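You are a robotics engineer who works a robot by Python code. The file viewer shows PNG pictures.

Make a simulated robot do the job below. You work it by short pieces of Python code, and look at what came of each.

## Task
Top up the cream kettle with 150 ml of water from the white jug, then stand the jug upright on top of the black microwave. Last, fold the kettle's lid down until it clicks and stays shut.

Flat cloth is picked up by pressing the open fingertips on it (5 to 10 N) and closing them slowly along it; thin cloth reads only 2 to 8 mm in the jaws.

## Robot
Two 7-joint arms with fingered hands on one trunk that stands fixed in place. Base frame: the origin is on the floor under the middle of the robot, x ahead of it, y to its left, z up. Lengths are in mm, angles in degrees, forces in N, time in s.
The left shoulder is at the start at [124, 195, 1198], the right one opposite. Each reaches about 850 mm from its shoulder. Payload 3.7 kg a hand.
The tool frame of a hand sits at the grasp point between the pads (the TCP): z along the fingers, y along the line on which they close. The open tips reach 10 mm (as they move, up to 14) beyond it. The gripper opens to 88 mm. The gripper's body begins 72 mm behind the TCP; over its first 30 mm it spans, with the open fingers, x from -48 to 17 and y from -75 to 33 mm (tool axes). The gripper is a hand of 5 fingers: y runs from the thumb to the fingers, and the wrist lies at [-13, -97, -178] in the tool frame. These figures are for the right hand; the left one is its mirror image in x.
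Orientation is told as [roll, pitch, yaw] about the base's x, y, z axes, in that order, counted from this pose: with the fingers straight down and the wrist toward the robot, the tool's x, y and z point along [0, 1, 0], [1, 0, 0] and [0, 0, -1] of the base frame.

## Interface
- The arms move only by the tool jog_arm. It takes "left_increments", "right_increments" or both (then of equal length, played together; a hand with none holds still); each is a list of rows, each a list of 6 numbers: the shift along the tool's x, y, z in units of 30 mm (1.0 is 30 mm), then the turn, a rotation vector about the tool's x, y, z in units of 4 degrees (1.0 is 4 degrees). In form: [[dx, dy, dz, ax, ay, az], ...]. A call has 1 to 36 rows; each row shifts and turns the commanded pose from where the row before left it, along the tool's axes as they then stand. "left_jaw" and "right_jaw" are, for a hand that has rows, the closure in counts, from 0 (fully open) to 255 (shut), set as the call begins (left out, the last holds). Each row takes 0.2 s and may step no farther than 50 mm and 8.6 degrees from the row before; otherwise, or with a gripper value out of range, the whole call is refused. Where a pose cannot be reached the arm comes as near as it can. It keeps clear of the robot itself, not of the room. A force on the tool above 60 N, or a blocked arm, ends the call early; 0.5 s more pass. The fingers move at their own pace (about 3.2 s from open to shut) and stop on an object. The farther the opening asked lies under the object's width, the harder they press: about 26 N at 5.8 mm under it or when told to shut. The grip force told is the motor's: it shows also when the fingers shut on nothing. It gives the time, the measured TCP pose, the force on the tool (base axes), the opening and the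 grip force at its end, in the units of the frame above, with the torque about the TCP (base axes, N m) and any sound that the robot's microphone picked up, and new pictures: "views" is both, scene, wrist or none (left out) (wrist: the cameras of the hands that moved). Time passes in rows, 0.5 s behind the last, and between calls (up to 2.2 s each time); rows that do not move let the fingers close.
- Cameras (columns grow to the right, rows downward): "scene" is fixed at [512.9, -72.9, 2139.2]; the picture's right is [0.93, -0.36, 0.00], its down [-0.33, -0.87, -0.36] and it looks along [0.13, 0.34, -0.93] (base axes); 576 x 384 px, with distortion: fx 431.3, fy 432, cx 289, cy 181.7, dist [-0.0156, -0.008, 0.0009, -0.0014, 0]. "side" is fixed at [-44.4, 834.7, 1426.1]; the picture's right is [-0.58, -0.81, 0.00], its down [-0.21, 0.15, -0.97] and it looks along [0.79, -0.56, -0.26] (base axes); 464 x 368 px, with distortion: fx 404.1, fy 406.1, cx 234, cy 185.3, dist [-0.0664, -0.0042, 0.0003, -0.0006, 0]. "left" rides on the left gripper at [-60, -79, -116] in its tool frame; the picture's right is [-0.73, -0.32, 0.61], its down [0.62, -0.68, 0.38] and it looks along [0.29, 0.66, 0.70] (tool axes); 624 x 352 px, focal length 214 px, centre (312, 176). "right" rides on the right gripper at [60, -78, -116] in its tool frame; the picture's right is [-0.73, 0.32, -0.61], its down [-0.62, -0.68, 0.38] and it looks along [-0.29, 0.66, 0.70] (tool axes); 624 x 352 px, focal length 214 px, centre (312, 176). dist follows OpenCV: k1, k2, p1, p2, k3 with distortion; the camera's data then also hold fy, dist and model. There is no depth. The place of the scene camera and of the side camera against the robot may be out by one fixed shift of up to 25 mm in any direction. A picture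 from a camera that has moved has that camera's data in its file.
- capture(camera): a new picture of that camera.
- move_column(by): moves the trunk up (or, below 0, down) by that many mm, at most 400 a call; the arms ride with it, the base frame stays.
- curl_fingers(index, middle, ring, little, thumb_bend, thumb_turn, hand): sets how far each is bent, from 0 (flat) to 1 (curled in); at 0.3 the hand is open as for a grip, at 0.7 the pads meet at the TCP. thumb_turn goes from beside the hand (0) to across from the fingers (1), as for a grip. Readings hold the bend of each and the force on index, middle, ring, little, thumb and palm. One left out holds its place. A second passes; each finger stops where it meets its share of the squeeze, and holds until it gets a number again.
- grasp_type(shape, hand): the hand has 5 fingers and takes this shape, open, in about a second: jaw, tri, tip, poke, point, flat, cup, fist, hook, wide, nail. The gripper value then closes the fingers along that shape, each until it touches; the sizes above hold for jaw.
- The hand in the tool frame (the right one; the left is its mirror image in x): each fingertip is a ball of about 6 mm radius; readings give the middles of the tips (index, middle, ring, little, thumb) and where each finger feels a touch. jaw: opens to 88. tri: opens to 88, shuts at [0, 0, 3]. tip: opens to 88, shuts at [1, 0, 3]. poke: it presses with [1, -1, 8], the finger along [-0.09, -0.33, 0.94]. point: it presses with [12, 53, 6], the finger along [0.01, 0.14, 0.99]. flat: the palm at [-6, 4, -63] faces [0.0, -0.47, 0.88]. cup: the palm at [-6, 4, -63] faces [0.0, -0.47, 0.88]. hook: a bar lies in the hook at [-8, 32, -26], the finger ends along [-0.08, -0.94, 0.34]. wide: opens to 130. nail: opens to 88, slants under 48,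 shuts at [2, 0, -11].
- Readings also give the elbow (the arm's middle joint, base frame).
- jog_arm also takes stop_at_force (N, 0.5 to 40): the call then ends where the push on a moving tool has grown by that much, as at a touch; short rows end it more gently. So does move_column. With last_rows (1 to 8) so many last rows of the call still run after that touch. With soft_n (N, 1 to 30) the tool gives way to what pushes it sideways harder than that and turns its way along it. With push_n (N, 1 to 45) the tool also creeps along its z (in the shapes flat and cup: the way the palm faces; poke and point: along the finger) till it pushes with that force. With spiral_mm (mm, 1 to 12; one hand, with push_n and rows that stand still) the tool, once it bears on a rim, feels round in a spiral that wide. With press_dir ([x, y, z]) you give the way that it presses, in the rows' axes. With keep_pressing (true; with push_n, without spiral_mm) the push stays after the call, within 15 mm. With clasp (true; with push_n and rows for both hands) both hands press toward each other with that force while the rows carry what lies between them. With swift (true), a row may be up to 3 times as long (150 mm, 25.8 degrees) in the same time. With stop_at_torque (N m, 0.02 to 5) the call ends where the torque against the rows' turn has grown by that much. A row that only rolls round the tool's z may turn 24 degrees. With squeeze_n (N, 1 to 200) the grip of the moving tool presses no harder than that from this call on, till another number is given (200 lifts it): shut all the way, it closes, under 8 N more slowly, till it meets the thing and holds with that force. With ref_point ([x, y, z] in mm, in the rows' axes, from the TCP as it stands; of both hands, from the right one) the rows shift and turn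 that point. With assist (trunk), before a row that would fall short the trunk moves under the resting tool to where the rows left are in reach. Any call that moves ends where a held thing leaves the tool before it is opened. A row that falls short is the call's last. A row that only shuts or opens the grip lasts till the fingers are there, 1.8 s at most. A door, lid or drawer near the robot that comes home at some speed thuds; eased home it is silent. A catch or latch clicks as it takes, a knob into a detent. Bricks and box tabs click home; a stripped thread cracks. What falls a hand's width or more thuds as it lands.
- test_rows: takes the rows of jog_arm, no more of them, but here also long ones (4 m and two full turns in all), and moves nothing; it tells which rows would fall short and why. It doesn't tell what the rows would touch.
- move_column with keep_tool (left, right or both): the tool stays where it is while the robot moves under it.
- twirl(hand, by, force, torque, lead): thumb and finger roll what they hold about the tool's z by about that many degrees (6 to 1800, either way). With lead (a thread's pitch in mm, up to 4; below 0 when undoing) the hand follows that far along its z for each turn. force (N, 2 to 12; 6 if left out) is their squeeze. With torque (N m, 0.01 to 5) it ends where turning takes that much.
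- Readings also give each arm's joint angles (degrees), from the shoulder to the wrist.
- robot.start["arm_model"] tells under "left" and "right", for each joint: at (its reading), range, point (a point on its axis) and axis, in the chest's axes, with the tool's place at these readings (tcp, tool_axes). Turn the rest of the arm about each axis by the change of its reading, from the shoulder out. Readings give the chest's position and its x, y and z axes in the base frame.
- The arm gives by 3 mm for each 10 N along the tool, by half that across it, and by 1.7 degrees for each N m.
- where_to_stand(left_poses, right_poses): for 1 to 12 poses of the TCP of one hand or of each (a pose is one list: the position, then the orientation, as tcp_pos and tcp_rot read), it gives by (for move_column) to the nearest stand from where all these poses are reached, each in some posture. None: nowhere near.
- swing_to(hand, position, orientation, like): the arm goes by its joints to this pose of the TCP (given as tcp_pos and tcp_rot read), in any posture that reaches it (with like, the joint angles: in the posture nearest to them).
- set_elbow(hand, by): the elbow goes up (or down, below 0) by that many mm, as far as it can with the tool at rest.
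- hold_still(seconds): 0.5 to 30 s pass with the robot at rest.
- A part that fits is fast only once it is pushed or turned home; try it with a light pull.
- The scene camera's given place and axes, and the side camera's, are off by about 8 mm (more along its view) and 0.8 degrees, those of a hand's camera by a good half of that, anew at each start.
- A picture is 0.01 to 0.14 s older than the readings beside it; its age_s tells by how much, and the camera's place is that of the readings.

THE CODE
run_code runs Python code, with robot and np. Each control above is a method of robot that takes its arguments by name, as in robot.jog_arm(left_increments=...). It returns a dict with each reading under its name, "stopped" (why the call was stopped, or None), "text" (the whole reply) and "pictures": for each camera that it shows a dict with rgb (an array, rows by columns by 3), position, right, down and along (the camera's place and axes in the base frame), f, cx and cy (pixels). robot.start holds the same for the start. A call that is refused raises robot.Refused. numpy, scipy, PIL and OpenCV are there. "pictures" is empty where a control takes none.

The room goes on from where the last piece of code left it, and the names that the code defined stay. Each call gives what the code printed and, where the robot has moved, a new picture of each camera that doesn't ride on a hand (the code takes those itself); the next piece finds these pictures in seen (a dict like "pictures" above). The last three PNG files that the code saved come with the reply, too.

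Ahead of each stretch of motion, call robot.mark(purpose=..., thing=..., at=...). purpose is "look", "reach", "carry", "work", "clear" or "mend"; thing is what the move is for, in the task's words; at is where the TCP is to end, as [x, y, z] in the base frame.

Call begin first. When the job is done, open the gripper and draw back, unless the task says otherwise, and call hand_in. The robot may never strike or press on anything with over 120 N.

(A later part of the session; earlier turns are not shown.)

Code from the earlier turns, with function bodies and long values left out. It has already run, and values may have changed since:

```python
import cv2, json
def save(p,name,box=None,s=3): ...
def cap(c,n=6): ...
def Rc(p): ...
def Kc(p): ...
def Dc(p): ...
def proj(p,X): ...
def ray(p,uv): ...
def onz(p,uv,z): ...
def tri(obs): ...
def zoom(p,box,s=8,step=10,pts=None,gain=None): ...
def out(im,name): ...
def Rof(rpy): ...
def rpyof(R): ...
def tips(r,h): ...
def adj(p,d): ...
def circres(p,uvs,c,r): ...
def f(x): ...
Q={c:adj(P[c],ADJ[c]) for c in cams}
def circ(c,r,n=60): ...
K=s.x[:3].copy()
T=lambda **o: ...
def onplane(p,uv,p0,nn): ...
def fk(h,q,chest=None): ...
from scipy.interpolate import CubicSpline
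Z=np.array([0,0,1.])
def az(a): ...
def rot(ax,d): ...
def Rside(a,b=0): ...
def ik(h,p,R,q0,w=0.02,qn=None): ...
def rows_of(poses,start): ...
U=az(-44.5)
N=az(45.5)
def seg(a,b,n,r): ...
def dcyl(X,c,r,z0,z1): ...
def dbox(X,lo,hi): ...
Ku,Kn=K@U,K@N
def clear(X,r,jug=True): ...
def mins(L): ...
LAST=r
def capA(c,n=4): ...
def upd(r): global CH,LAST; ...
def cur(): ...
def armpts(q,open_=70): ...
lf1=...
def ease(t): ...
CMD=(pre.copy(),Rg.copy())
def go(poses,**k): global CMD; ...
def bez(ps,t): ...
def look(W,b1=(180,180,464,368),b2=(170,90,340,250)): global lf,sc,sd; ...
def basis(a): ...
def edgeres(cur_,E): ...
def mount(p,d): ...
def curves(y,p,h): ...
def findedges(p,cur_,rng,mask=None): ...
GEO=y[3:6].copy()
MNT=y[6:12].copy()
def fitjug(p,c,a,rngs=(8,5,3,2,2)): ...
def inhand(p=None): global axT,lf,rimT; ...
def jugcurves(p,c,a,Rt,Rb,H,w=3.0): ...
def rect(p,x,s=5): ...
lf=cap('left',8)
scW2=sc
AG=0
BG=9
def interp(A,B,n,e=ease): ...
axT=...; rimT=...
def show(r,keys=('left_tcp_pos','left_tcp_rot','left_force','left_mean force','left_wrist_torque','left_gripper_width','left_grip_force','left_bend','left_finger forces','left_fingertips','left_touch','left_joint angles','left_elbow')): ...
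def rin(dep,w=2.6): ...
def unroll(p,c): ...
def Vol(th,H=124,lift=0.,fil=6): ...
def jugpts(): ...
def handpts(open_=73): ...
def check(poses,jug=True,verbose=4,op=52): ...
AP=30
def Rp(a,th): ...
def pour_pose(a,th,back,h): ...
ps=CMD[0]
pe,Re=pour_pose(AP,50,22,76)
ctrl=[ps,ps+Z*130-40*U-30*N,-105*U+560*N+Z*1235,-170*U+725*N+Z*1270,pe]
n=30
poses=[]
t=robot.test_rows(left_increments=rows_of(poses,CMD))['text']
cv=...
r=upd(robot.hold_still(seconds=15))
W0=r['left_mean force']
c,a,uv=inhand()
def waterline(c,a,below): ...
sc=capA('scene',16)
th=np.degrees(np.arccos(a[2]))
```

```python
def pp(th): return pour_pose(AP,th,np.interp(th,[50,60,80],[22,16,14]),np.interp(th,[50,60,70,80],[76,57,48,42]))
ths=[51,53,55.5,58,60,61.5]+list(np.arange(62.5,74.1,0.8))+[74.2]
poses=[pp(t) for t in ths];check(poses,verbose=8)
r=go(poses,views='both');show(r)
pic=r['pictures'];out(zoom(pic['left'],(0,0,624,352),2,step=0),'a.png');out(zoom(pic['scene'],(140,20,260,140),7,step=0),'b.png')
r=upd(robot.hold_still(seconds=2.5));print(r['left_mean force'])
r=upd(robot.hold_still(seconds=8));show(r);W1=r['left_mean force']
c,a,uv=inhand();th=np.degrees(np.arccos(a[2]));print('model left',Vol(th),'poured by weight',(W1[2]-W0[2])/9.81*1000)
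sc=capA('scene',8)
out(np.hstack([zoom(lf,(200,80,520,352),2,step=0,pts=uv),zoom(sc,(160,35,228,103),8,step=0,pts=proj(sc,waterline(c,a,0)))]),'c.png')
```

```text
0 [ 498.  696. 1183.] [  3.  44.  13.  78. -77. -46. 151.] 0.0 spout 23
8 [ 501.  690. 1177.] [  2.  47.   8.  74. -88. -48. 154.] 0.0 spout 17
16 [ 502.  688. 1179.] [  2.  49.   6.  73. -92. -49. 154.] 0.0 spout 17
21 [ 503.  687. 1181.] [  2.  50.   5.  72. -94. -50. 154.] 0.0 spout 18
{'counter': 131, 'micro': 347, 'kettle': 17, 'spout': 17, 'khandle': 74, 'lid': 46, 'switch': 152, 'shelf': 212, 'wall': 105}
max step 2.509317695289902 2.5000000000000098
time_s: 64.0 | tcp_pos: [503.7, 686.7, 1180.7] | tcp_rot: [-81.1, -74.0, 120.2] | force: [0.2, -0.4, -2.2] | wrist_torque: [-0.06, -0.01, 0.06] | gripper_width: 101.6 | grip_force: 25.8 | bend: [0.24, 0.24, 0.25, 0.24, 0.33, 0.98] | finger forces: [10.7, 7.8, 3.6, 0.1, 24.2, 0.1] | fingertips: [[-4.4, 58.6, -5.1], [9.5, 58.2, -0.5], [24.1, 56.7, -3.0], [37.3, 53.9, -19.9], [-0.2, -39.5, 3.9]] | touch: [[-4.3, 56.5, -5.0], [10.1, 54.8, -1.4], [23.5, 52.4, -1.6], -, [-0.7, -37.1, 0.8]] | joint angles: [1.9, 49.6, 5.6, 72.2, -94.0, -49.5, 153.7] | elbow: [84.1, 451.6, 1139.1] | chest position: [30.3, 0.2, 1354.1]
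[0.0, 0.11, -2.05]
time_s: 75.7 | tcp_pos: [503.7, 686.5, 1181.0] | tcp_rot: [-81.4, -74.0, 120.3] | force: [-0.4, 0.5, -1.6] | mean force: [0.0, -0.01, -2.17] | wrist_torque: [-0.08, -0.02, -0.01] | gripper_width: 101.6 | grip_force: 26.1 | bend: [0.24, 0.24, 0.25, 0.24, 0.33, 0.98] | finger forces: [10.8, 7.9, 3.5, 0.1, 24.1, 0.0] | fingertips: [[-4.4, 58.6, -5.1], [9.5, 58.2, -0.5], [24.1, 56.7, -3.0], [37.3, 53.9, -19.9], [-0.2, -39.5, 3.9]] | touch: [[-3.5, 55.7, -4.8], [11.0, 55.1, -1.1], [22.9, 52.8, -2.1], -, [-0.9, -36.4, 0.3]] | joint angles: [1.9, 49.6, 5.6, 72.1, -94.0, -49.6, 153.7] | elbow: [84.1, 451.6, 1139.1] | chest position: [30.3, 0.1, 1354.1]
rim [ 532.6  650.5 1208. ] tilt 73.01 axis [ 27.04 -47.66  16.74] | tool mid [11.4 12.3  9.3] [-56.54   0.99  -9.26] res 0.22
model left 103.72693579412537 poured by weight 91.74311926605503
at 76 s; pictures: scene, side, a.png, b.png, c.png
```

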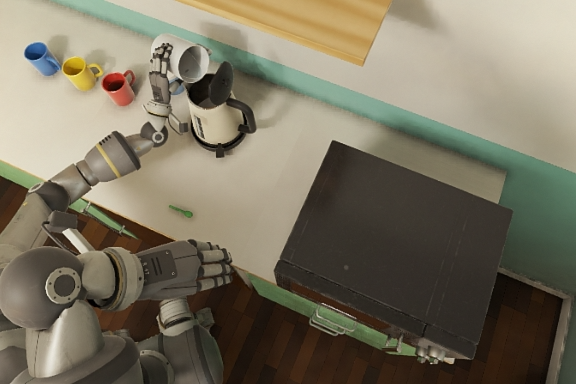

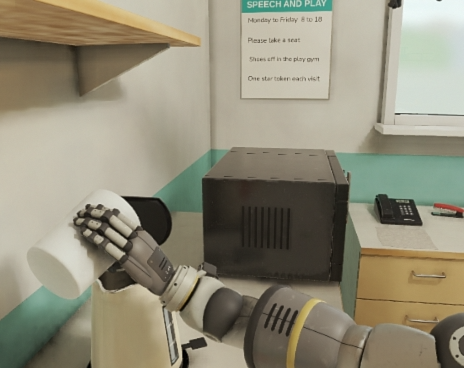

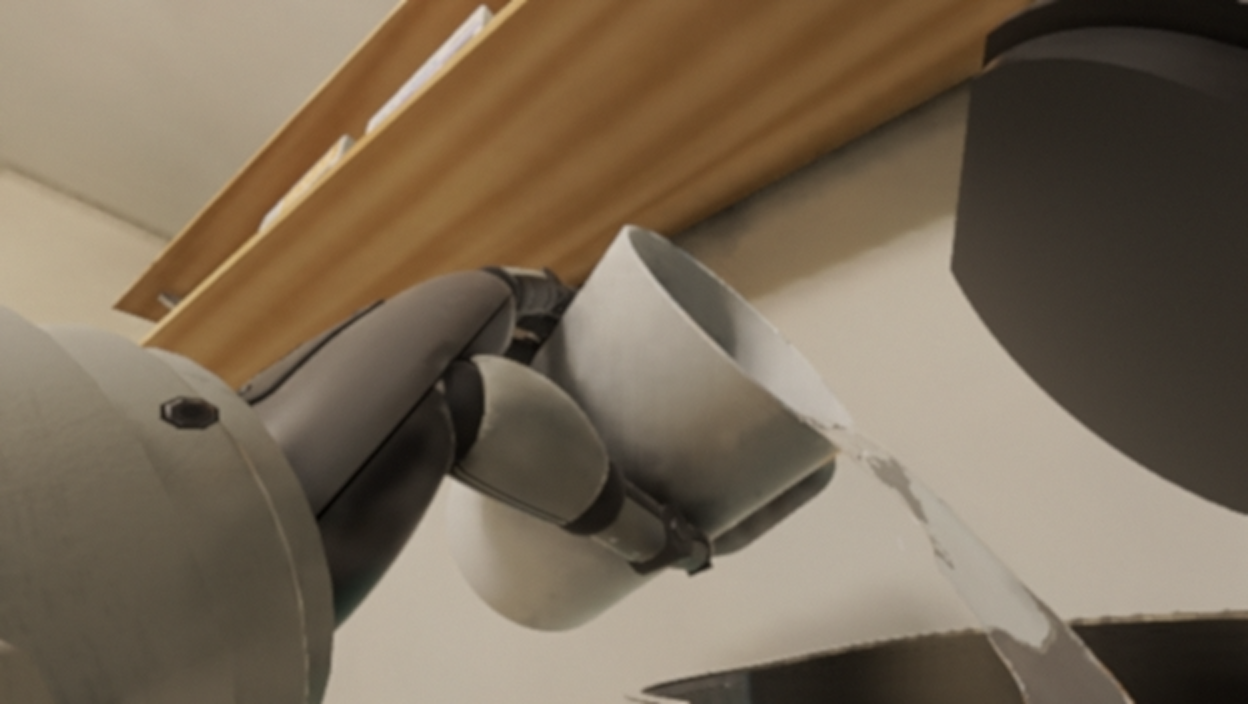

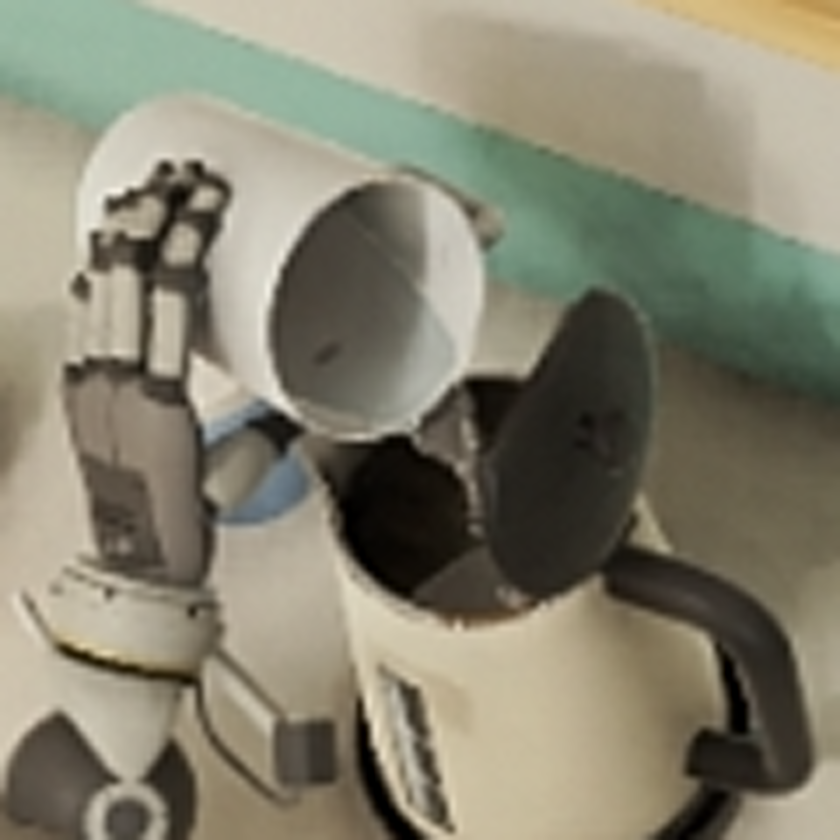

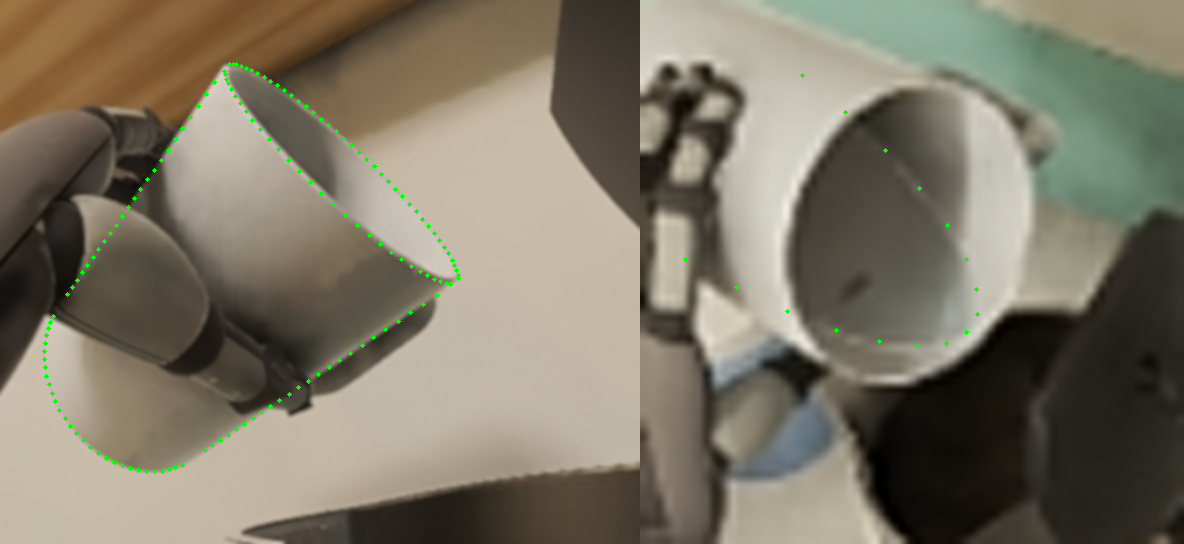

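```python
sc73=sc;ca73=(c,a);lf73=lf
def tilt_by(dth,n,dz=0):
    p0,R0_=CMD;ax=R0_@axT;dn=-Z+ax*ax[2];dn/=np.linalg.norm(dn);lip=p0+R0_@rimT+48*dn
    print('lip rel',(lip-K).round(1))
    return [(lip+Z*dz*t+rot(az(AP),dth*t)@(p0-lip),rot(az(AP),dth*t)@R0_) for t in np.linspace(0,1,n+1)[1:]]
r=go(tilt_by(4.2,6,-2));show(r)
r=upd(robot.hold_still(seconds=2));print(r['left_mean force'])
l1=cap('left',1)
r=upd(robot.hold_still(seconds=15));show(r);W2=r['left_mean force'];print(r['right_mean force'])
c,a,uv=inhand();th=np.degrees(np.arccos(a[2]));print('model left',Vol(th),'poured by weight',(W2[2]-W0[2])/9.81*1000)
sc=capA('scene',12);sc77=sc;ca77=(c,a)
out(zoom(l1,(0,0,624,352),2,step=0),'a.png')
out(np.hstack([zoom(lf,(200,80,520,352),2,step=0,pts=uv),zoom(sc,(160,35,228,103),8,step=0,pts=proj(sc,waterline(c,a,0)))]),'c.png')
for H in (112,116,120,124,127): print(H,round(Vol(1e-3,H,lift=-84)),round(Vol(49.6,H,lift=-20)),round(Vol(73,H)),round(Vol(th,H)),round(Vol(th+1,H)))
```

```text
lip rel [-9.5 13.6 49.4]
time_s: 77.2 | tcp_pos: [502.3, 686.0, 1183.5] | tcp_rot: [-81.1, -78.4, 120.0] | force: [0.0, -0.3, -1.6] | wrist_torque: [-0.06, 0.02, -0.01] | gripper_width: 101.6 | grip_force: 26.6 | bend: [0.24, 0.24, 0.25, 0.24, 0.33, 0.98] | finger forces: [10.9, 7.9, 3.5, 0.1, 24.1, 0.0] | fingertips: [[-4.4, 58.6, -5.1], [9.5, 58.2, -0.5], [24.1, 56.7, -3.0], [37.3, 53.9, -19.9], [-0.2, -39.5, 3.9]] | touch: [[-3.5, 56.3, -4.9], [9.8, 54.6, -1.4], [23.5, 53.2, -2.3], -, [-0.9, -37.0, 0.3]] | joint angles: [1.1, 50.9, 4.7, 72.0, -96.0, -50.0, 153.1] | elbow: [88.0, 453.8, 1145.3] | chest position: [30.2, 0.1, 1354.1]
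[0.01, -0.09, -1.74]
time_s: 95.0 | tcp_pos: [502.4, 686.0, 1183.8] | tcp_rot: [-81.2, -78.2, 120.2] | force: [-1.0, 0.4, -1.9] | mean force: [0.08, 0.02, -1.61] | wrist_torque: [-0.04, 0.0, 0.01] | gripper_width: 101.6 | grip_force: 25.8 | bend: [0.24, 0.24, 0.25, 0.24, 0.33, 0.98] | finger forces: [10.9, 8.0, 3.7, 0.0, 23.9, 0.0] | fingertips: [[-4.4, 58.6, -5.1], [9.5, 58.2, -0.5], [24.1, 56.7, -3.0], [37.3, 53.9, -19.9], [-0.2, -39.5, 3.9]] | touch: [[-5.6, 56.2, -5.1], [9.9, 54.9, -0.4], [22.6, 52.6, -2.1], -, [-1.2, -36.8, 0.6]] | joint angles: [1.1, 50.9, 4.7, 72.0, -96.0, -50.0, 153.1] | elbow: [88.0, 453.8, 1145.3] | chest position: [30.3, 0.1, 1354.1]
[0.01, -0.03, 0.03]
rim [ 533.5  646.4 1206.5] tilt 77.09 axis [ 27.29 -48.73  12.8 ] | tool mid [ 9.2 10.8  9.5] [-56.47   1.11  -9.68] res 0.2
model left 63.70419968990058 poured by weight 148.82772680937813
112 158 164 82 50 43
116 180 183 89 54 47
120 201 202 96 59 51
124 223 222 104 64 55
127 239 237 110 67 58
at 95 s; pictures: scene, side, a.png, c.png
```

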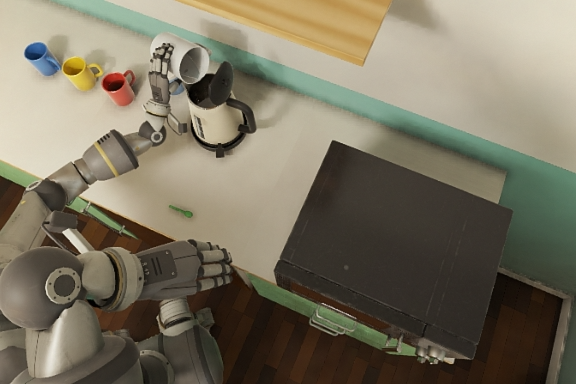

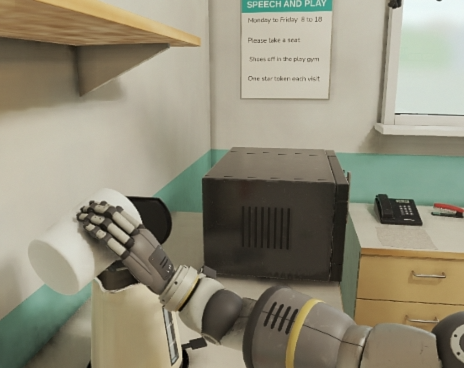

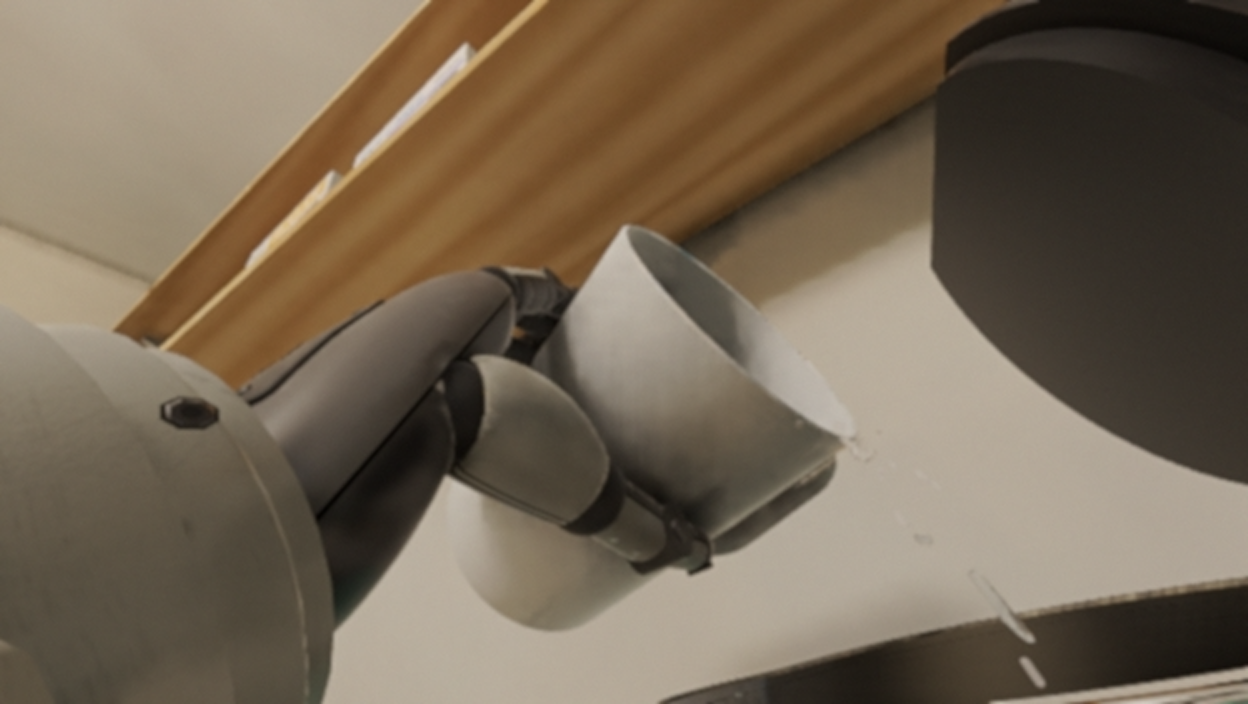

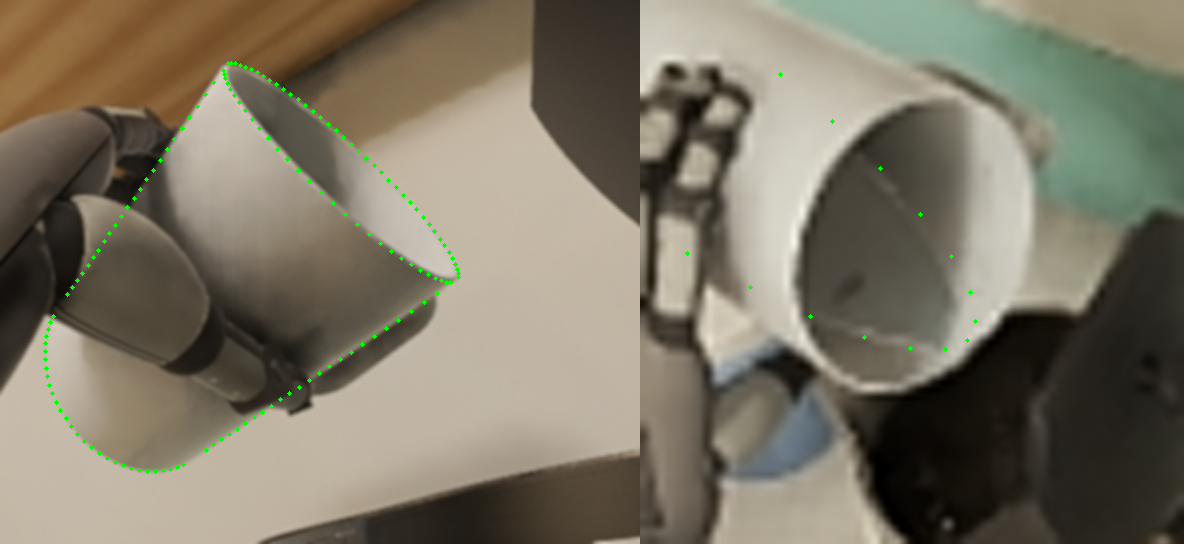

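```python
AMW=-22;M=440*U+625*N;ZM=1168
Rm=Rside(AMW,BG)
rimU=np.array([9.6,10.3,9.8])+64*np.array([-56.6,0.4,-9.0])/57.3
pm=np.r_[M[:2],ZM+129.5]-Rm@rimU
ph=pm+Z*22
# right the jug about its lip, flowing on into the carry
way=[(0,CMD[0],78.4,AP),(0.7,pour_pose(AP,66,18,62)[0],66,AP),(1.4,pour_pose(AP,42,30,112)[0],42,AP-1),(2.3,-135*U+765*N+Z*1255,14,AP-5),(3.3,-45*U+650*N+Z*1295,0,16),(4.5,180*U+605*N+Z*1305,0,-5),(5.5,375*U+620*N+Z*1293,0,-19),(6.6,ph,0,AMW)]
from scipy.interpolate import PchipInterpolator as PC
tt=[w[0] for w in way];sp=CubicSpline(tt,[w[1] for w in way],bc_type='clamped')
sth=PC([-1]+tt,[78.4]+[w[2] for w in way]);sa=PC(tt+[8],[w[3] for w in way]+[AMW])
poses=[(sp(t),Rp(float(sa(t)),float(sth(t)))) for t in np.linspace(0,6.6,34)[1:]]
check(poses,verbose=3)
t=robot.test_rows(left_increments=rows_of(poses+[(pm,Rm)],CMD))['text'];print(t);print(pm)
```

```text
0 [ 503.  686. 1183.] [  1.  51.   5.  72. -95. -50. 154.] 0.0 spout 20
3 [ 500.  695. 1188.] [  2.  47.  10.  75. -86. -47. 153.] 0.0 spout 28
6 [ 495.  703. 1209.] [  4.  44.  17.  83. -65. -45. 144.] 0.0 spout 38
9 [ 460.  671. 1239.] [ -3.  42.  26. 102. -37. -54. 133.] 0.0 spout 44
12 [ 425.  602. 1270.] [ -8.  39.  32. 123. -21. -68. 127.] 0.0 lid 62
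15 [ 420.  511. 1292.] [ -4.  37.  27. 137. -16. -82. 125.] 0.0 lid 54
18 [ 460.  415. 1303.] [  7.  36.  10. 142. -19. -90. 124.] 0.0 lid 101
21 [ 537.  320. 1305.] [ 21.  30.  -8. 134. -22. -87. 122.] 0.0 micro 122
24 [ 635.  235. 1302.] [ 34.  21. -18. 116. -22. -77. 123.] 0.0 micro 58
27 [ 711.  171. 1290.] [ 42.  14. -24.  98. -23. -66. 126.] 0.0 micro 45
30 [ 738.  137. 1272.] [ 44.  10. -26.  89. -26. -61. 129.] 0.0 micro 27
32 [ 740.  130. 1267.] [ 44.  10. -27.  88. -27. -60. 130.] 0.0 micro 21
{'counter': 133, 'micro': 21, 'kettle': 21, 'spout': 20, 'khandle': 74, 'lid': 35, 'switch': 155, 'shelf': 145, 'wall': 102}
max step 43.81049373598153 7.535176003151292
every row is in reach
left fingertips at the last pose, as now bent (base frame): [[758.0, 187.0, 1249.0], [760.0, 186.0, 1235.0], [755.0, 186.0, 1221.0], [736.0, 189.0, 1211.0], [729.0, 92.0, 1245.0]]
[ 740.32681144  130.46594886 1244.50250114]
at 95 s; pictures: scene, side
```

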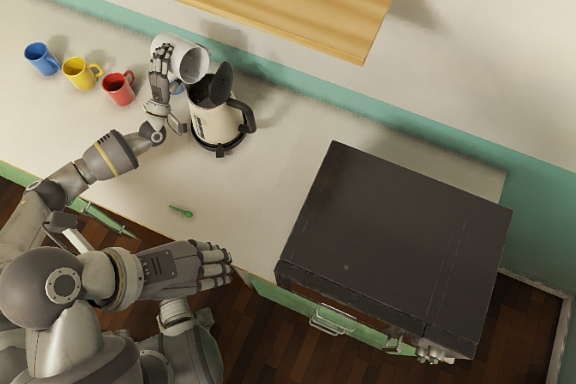

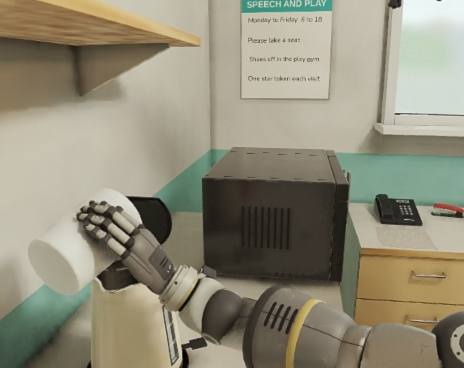

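```python
AMW=-27;M=430*U+635*N
Rm=Rside(AMW,BG);pm=np.r_[M[:2],ZM+129.5]-Rm@rimU;ph=pm+Z*16
ok=True
for j2 in (-5,5,15):
    q,e=ik('left',pm,Rm,np.array([44,j2,-20,88,-27,-60,130.]),w=np.array([0,.05,0,0,0,0,0]));cm=clear(*armpts(q,52),jug=False)['micro'];print(q.round(),round(cm));ok&=cm>18
way=[(0,CMD[0],78.4,AP),(0.7,pour_pose(AP,66,18,62)[0],66,AP),(1.4,pour_pose(AP,42,30,115)[0],42,AP-1),(2.3,-130*U+775*N+Z*1268,14,AP-7),(3.3,-40*U+680*N+Z*1318,0,10),(4.5,180*U+655*N+Z*1320,0,-12),(5.5,368*U+640*N+Z*1296,0,-24),(6.6,ph,0,AMW)]
tt=[w[0] for w in way];sp=CubicSpline(tt,[w[1] for w in way],bc_type='clamped')
sth=PC([-1]+tt,[78.4]+[w[2] for w in way]);sa=PC(tt+[8],[w[3] for w in way]+[AMW])
poses=[(sp(t),Rp(float(sa(t)),float(sth(t)))) for t in np.linspace(0,6.6,36)[1:]]
check(poses,verbose=4)
t=robot.test_rows(left_increments=rows_of(poses+[(pm,Rm)],CMD))['text'];print(t,ok)
```

```text
[ 36.  -5.  -4.  89. -24. -45. 102.] 32
[ 38.   5. -15.  89. -23. -49. 116.] 33
[ 42.  15. -28.  89. -20. -54. 130.] 33
0 [ 503.  686. 1183.] [  1.  51.   5.  72. -96. -50. 154.] 0.0 spout 20
4 [ 500.  698. 1192.] [  3.  47.  11.  76. -82. -46. 152.] 0.0 spout 34
8 [ 483.  693. 1229.] [  1.  44.  22.  92. -49. -48. 137.] 0.0 spout 38
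12 [ 444.  627. 1278.] [ -6.  43.  32. 116. -20. -63. 127.] 0.0 lid 67
16 [ 443.  526. 1315.] [ -3.  43.  30. 133.  -5. -78. 125.] 0.0 lid 49
20 [ 512.  420. 1325.] [ 12.  44.  10. 133.  -4. -80. 125.] 0.0 lid 78
24 [ 619.  308. 1317.] [ 31.  33. -11. 119.  -8. -73. 123.] 0.0 micro 89
28 [ 709.  202. 1297.] [ 42.  21. -22. 100. -13. -62. 123.] 0.0 micro 52
32 [ 738.  151. 1267.] [ 43.  15. -26.  90. -18. -56. 127.] 0.0 micro 21
34 [ 740.  146. 1261.] [ 43.  14. -27.  90. -19. -55. 127.] 0.0 micro 15
{'counter': 133, 'micro': 15, 'kettle': 21, 'spout': 20, 'khandle': 74, 'lid': 39, 'switch': 155, 'shelf': 117, 'wall': 102}
max step 40.24866560742796 7.018400809156278
every row is in reach
left fingertips at the last pose, as now bent (base frame): [[762.0, 200.0, 1249.0], [764.0, 199.0, 1235.0], [759.0, 199.0, 1221.0], [741.0, 204.0, 1211.0], [725.0, 108.0, 1245.0]] True
at 95 s; pictures: scene, side
```

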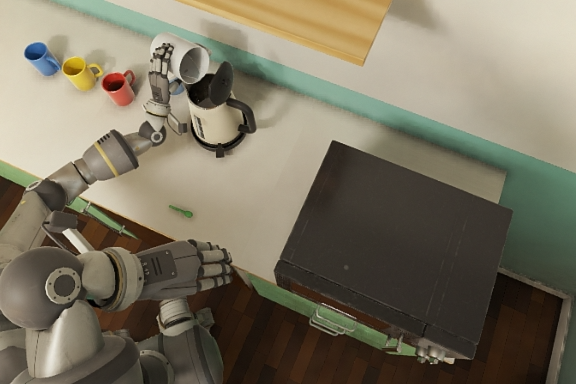

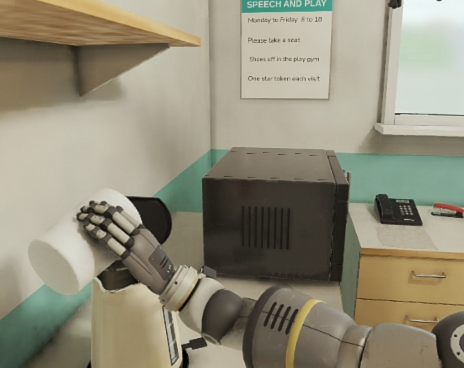

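```python
robot.mark(purpose='carry',thing='white jug',at=[float(v) for v in pm.round()])
r=go(poses);show(r)
c,a,uv=inhand()
sd=capA('side');sc=capA('scene',8)
out(zoom(lf,(0,0,624,352),2,step=0,pts=uv),'a.png')
out(zoom(sd,(180,60,464,260),4,step=0,pts=cv(sd)),'b.png');out(zoom(sc,(270,140,400,270),7,step=0,pts=cv(sc)),'c.png')
```

```text
time_s: 102.3 | tcp_pos: [736.8, 145.1, 1258.4] | tcp_rot: [-80.9, -0.2, 63.1] | force: [0.0, -0.1, 0.0] | wrist_torque: [-0.01, 0.03, -0.01] | gripper_width: 101.6 | grip_force: 25.8 | bend: [0.24, 0.24, 0.25, 0.24, 0.33, 0.98] | finger forces: [11.3, 8.2, 3.8, 0.0, 22.9, 0.1] | fingertips: [[-4.9, 60.8, -5.2], [9.1, 59.2, -2.0], [23.3, 57.1, -3.9], [37.3, 53.9, -19.9], [-0.2, -39.5, 3.9]] | touch: [[-3.6, 57.0, -5.4], [10.1, 55.1, -1.8], [23.6, 53.3, -1.9], -, [-0.7, -36.1, 1.1]] | joint angles: [43.1, 14.6, -26.6, 90.0, -18.8, -55.5, 127.0] | elbow: [288.5, 266.7, 1132.9] | chest position: [30.3, 0.1, 1353.8]
rim [ 751.   152.9 1311.7] tilt 1.24 axis [ 0.69  1.03 57.29] | tool mid [ 9.1 12.  10.6] [-56.59   1.43  -8.91] res 0.11
at 102 s; pictures: scene, side, a.png, b.png, c.png
```

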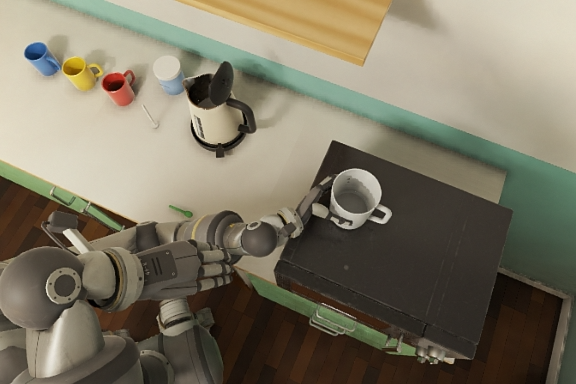

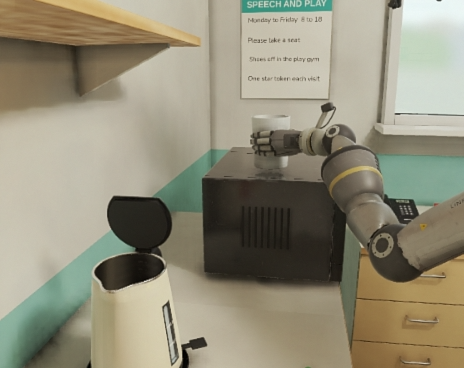

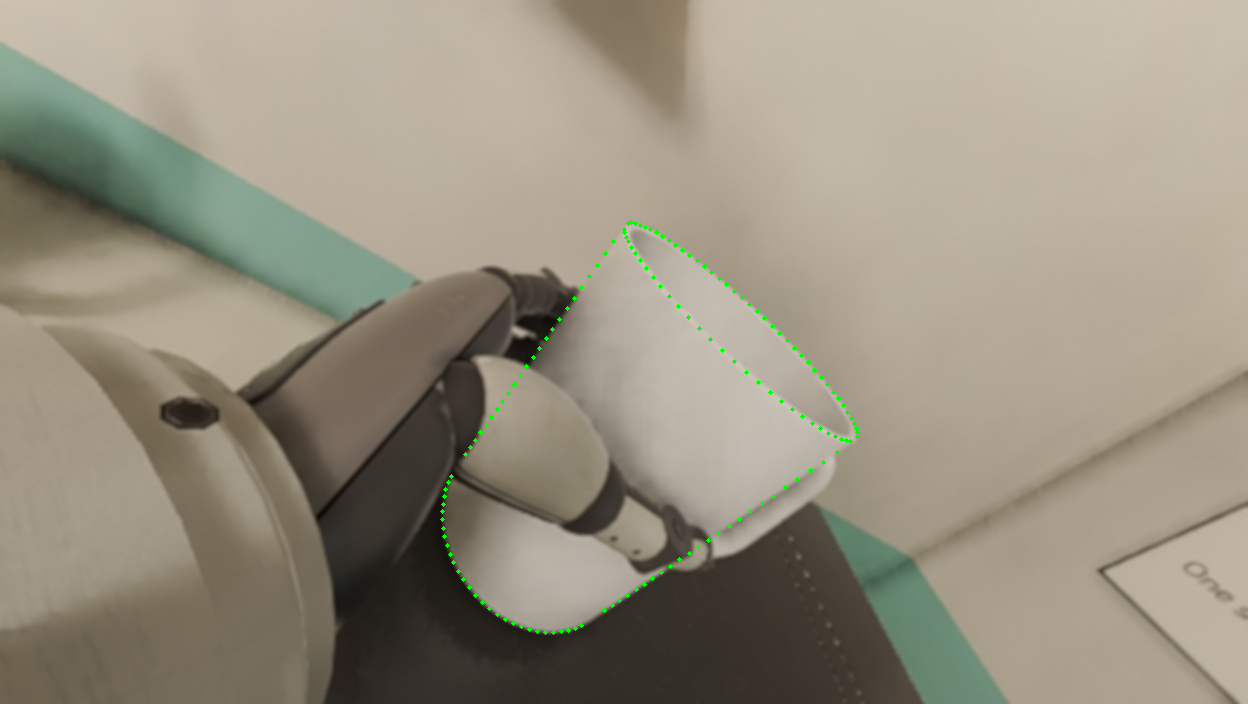

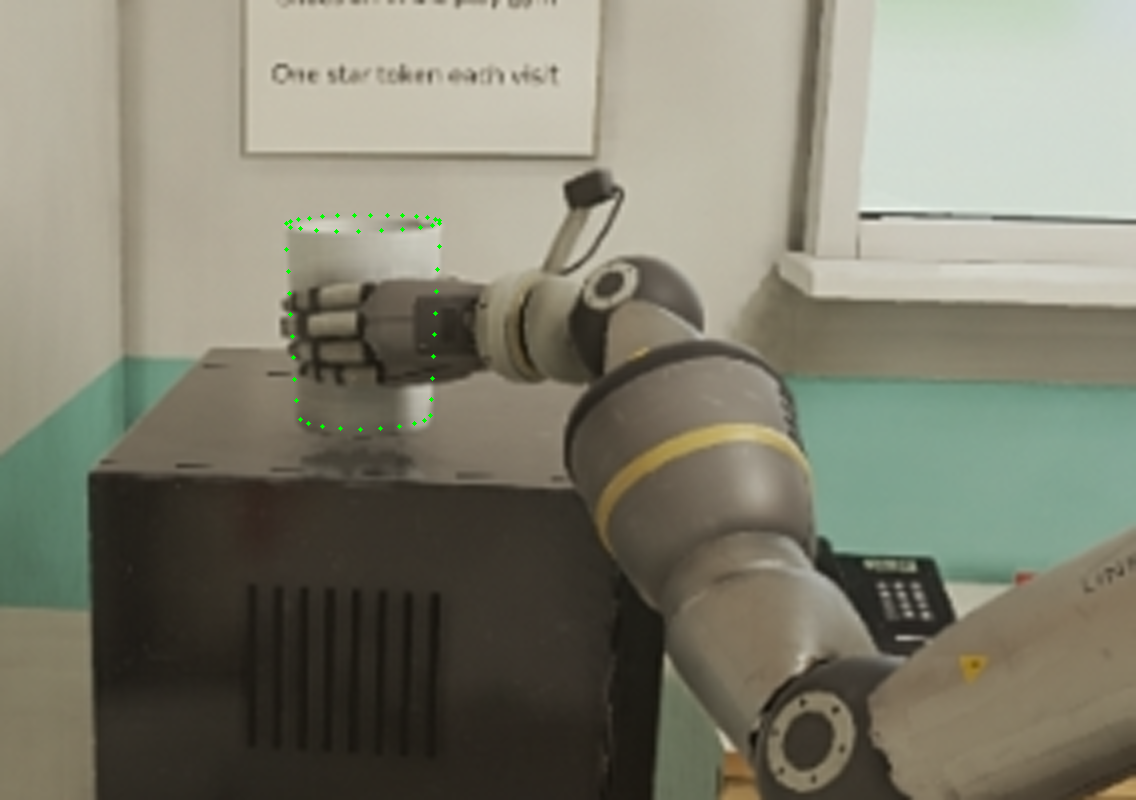

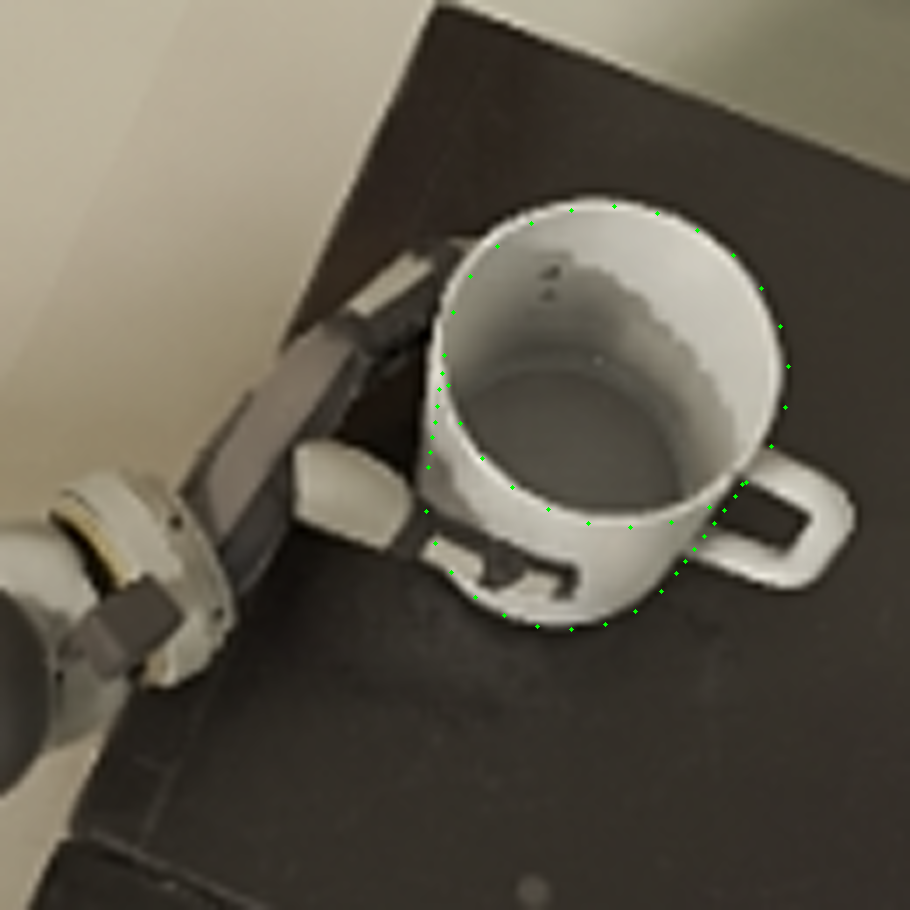

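```python
r=upd(robot.hold_still(seconds=6));show(r);W3=r['left_mean force'];print('poured',(W3[2]-W0[2])/9.81*1000)
if abs(W3[2]+1.62)<0.2:
    Rl=rot(az(AMW),1.2)@Rm
    poses=[(ph-Z*2.5*i,rot(az(AMW),1.2*min(1,i/4))@Rm) for i in range(1,11)]
    r=go(poses,stop_at_force=2.5);show(r);print(r['stopped'])
    c,a,uv=inhand();out(zoom(lf,(200,80,520,352),3,step=0,pts=uv),'a.png')
```

```text
time_s: 108.3 | tcp_pos: [737.0, 145.1, 1258.5] | tcp_rot: [-80.9, -0.2, 63.1] | force: [0.0, 0.4, -1.9] | mean force: [0.0, 0.09, -1.55] | wrist_torque: [-0.02, 0.04, 0.05] | gripper_width: 101.1 | grip_force: 25.9 | bend: [0.24, 0.24, 0.25, 0.24, 0.03, 0.98] | finger forces: [11.0, 7.8, 4.0, 0.1, 22.4, 0.0] | fingertips: [[-4.9, 60.8, -5.2], [9.1, 59.2, -2.0], [23.3, 57.1, -3.9], [37.3, 53.9, -19.9], [-0.2, -39.5, 3.9]] | touch: [[-4.7, 56.9, -5.0], [10.8, 55.4, -0.9], [24.8, 54.4, -2.2], -, [-1.3, -35.9, 1.4]] | joint angles: [43.1, 14.5, -26.6, 89.9, -18.8, -55.4, 126.9] | elbow: [288.5, 266.7, 1132.9] | chest position: [30.3, -0.1, 1353.9]
poured 154.94393476044849
time_s: 110.4 | tcp_pos: [739.0, 144.0, 1247.6] | tcp_rot: [-81.1, -1.3, 63.1] | force: [0.0, -0.5, 0.9] | wrist_torque: [0.06, 0.01, 0.0] | gripper_width: 101.1 | grip_force: 26.3 | bend: [0.24, 0.24, 0.25, 0.24, 0.03, 0.97] | finger forces: [11.2, 7.7, 3.6, 0.0, 22.4, 0.0] | fingertips: [[-5.1, 59.7, -4.5], [9.9, 59.7, -1.2], [23.3, 57.1, -3.9], [37.3, 53.9, -19.9], [-2.4, -40.0, 4.4]] | touch: [[-5.3, 56.3, -4.6], [8.6, 55.8, -1.5], [22.8, 54.4, -1.8], -, [-2.7, -36.1, 0.9]] | joint angles: [41.8, 14.2, -26.6, 88.9, -21.3, -53.0, 128.0] | elbow: [286.9, 263.3, 1129.1] | chest position: [30.1, -0.1, 1353.9] | stopped in row 8 (left hand): the force on the tool changed by as much as was asked; the commanded pose now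 lies on the row's line, as far along as the tool got
stopped in row 8 (left hand): the force on the tool changed by as much as was asked; the commanded pose now lies on the row's line, as far along as the tool got
rim [ 751.6  151.3 1300.4] tilt 0.29 axis [-0.05  0.29 57.3 ] | tool mid [10.1 11.7  9.8] [-56.56   1.53  -9.04] res 0.11
at 110 s; pictures: scene, side, a.png
```

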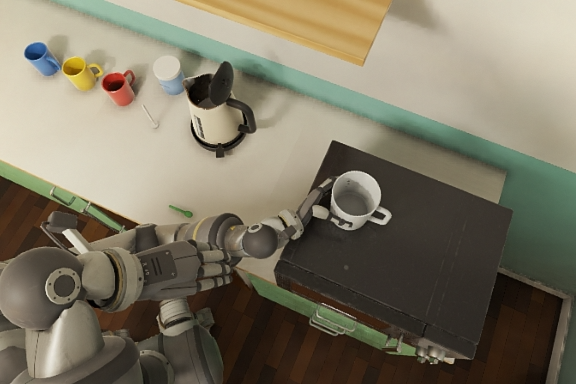

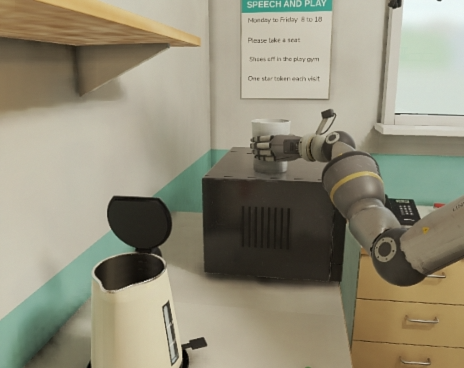

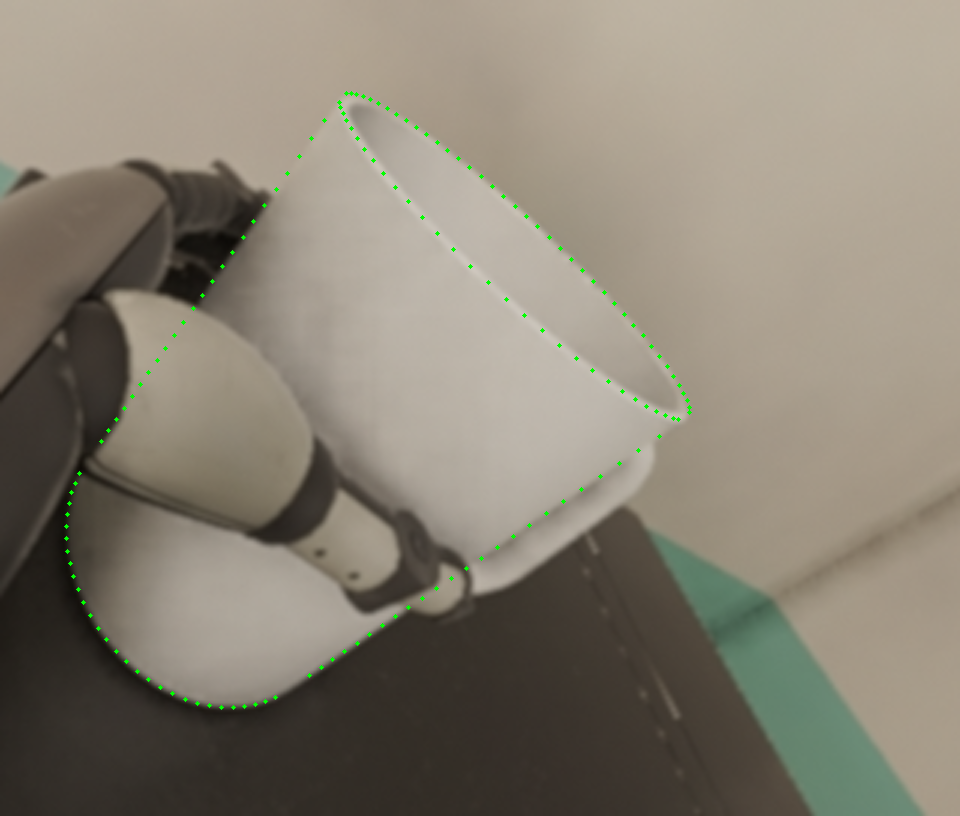

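```python
J3=c.copy()
l1m=mount(lf1,MNT)
def rectK(p,n0,s=4.5):
    uu,zz=np.meshgrid(np.arange(-140,90,1/s),np.arange(1250,1070,-1/s))
    X=np.outer(uu.ravel(),U)+n0*N+np.outer(zz.ravel(),Z)
    uv=proj(p,X).astype(np.float32).reshape(*uu.shape,2)
    im=cv2.remap((255*(p['rgb']/255.)**0.6).astype(np.uint8),uv[...,0],uv[...,1],cv2.INTER_CUBIC)
    for u_ in range(-140,90,10):
        for z_ in range(1080,1250,10): cv2.circle(im,(int((u_+140)*s),int((1250-z_)*s)),1,(255,0,0),-1)
        cv2.putText(im,str(u_),(int((u_+140)*s)-10,12),0,.35,(255,0,0))
    for z_ in range(1080,1250,10): cv2.putText(im,str(z_),(0,int((1250-z_)*s)+4),0,.4,(255,0,0))
    return im
out(rectK(l1m,Kn),'a.png');out(rectK(Q['left'],Kn),'b.png')
out(np.hstack([zoom(scW2,(175,52,245,122),9,gain=0.45,step=0),zoom(Q['side'],(85,190,190,295),6,gain=0.45,step=0)]),'c.png')
```

```text
at 110 s; pictures: a.png, b.png, c.png
```

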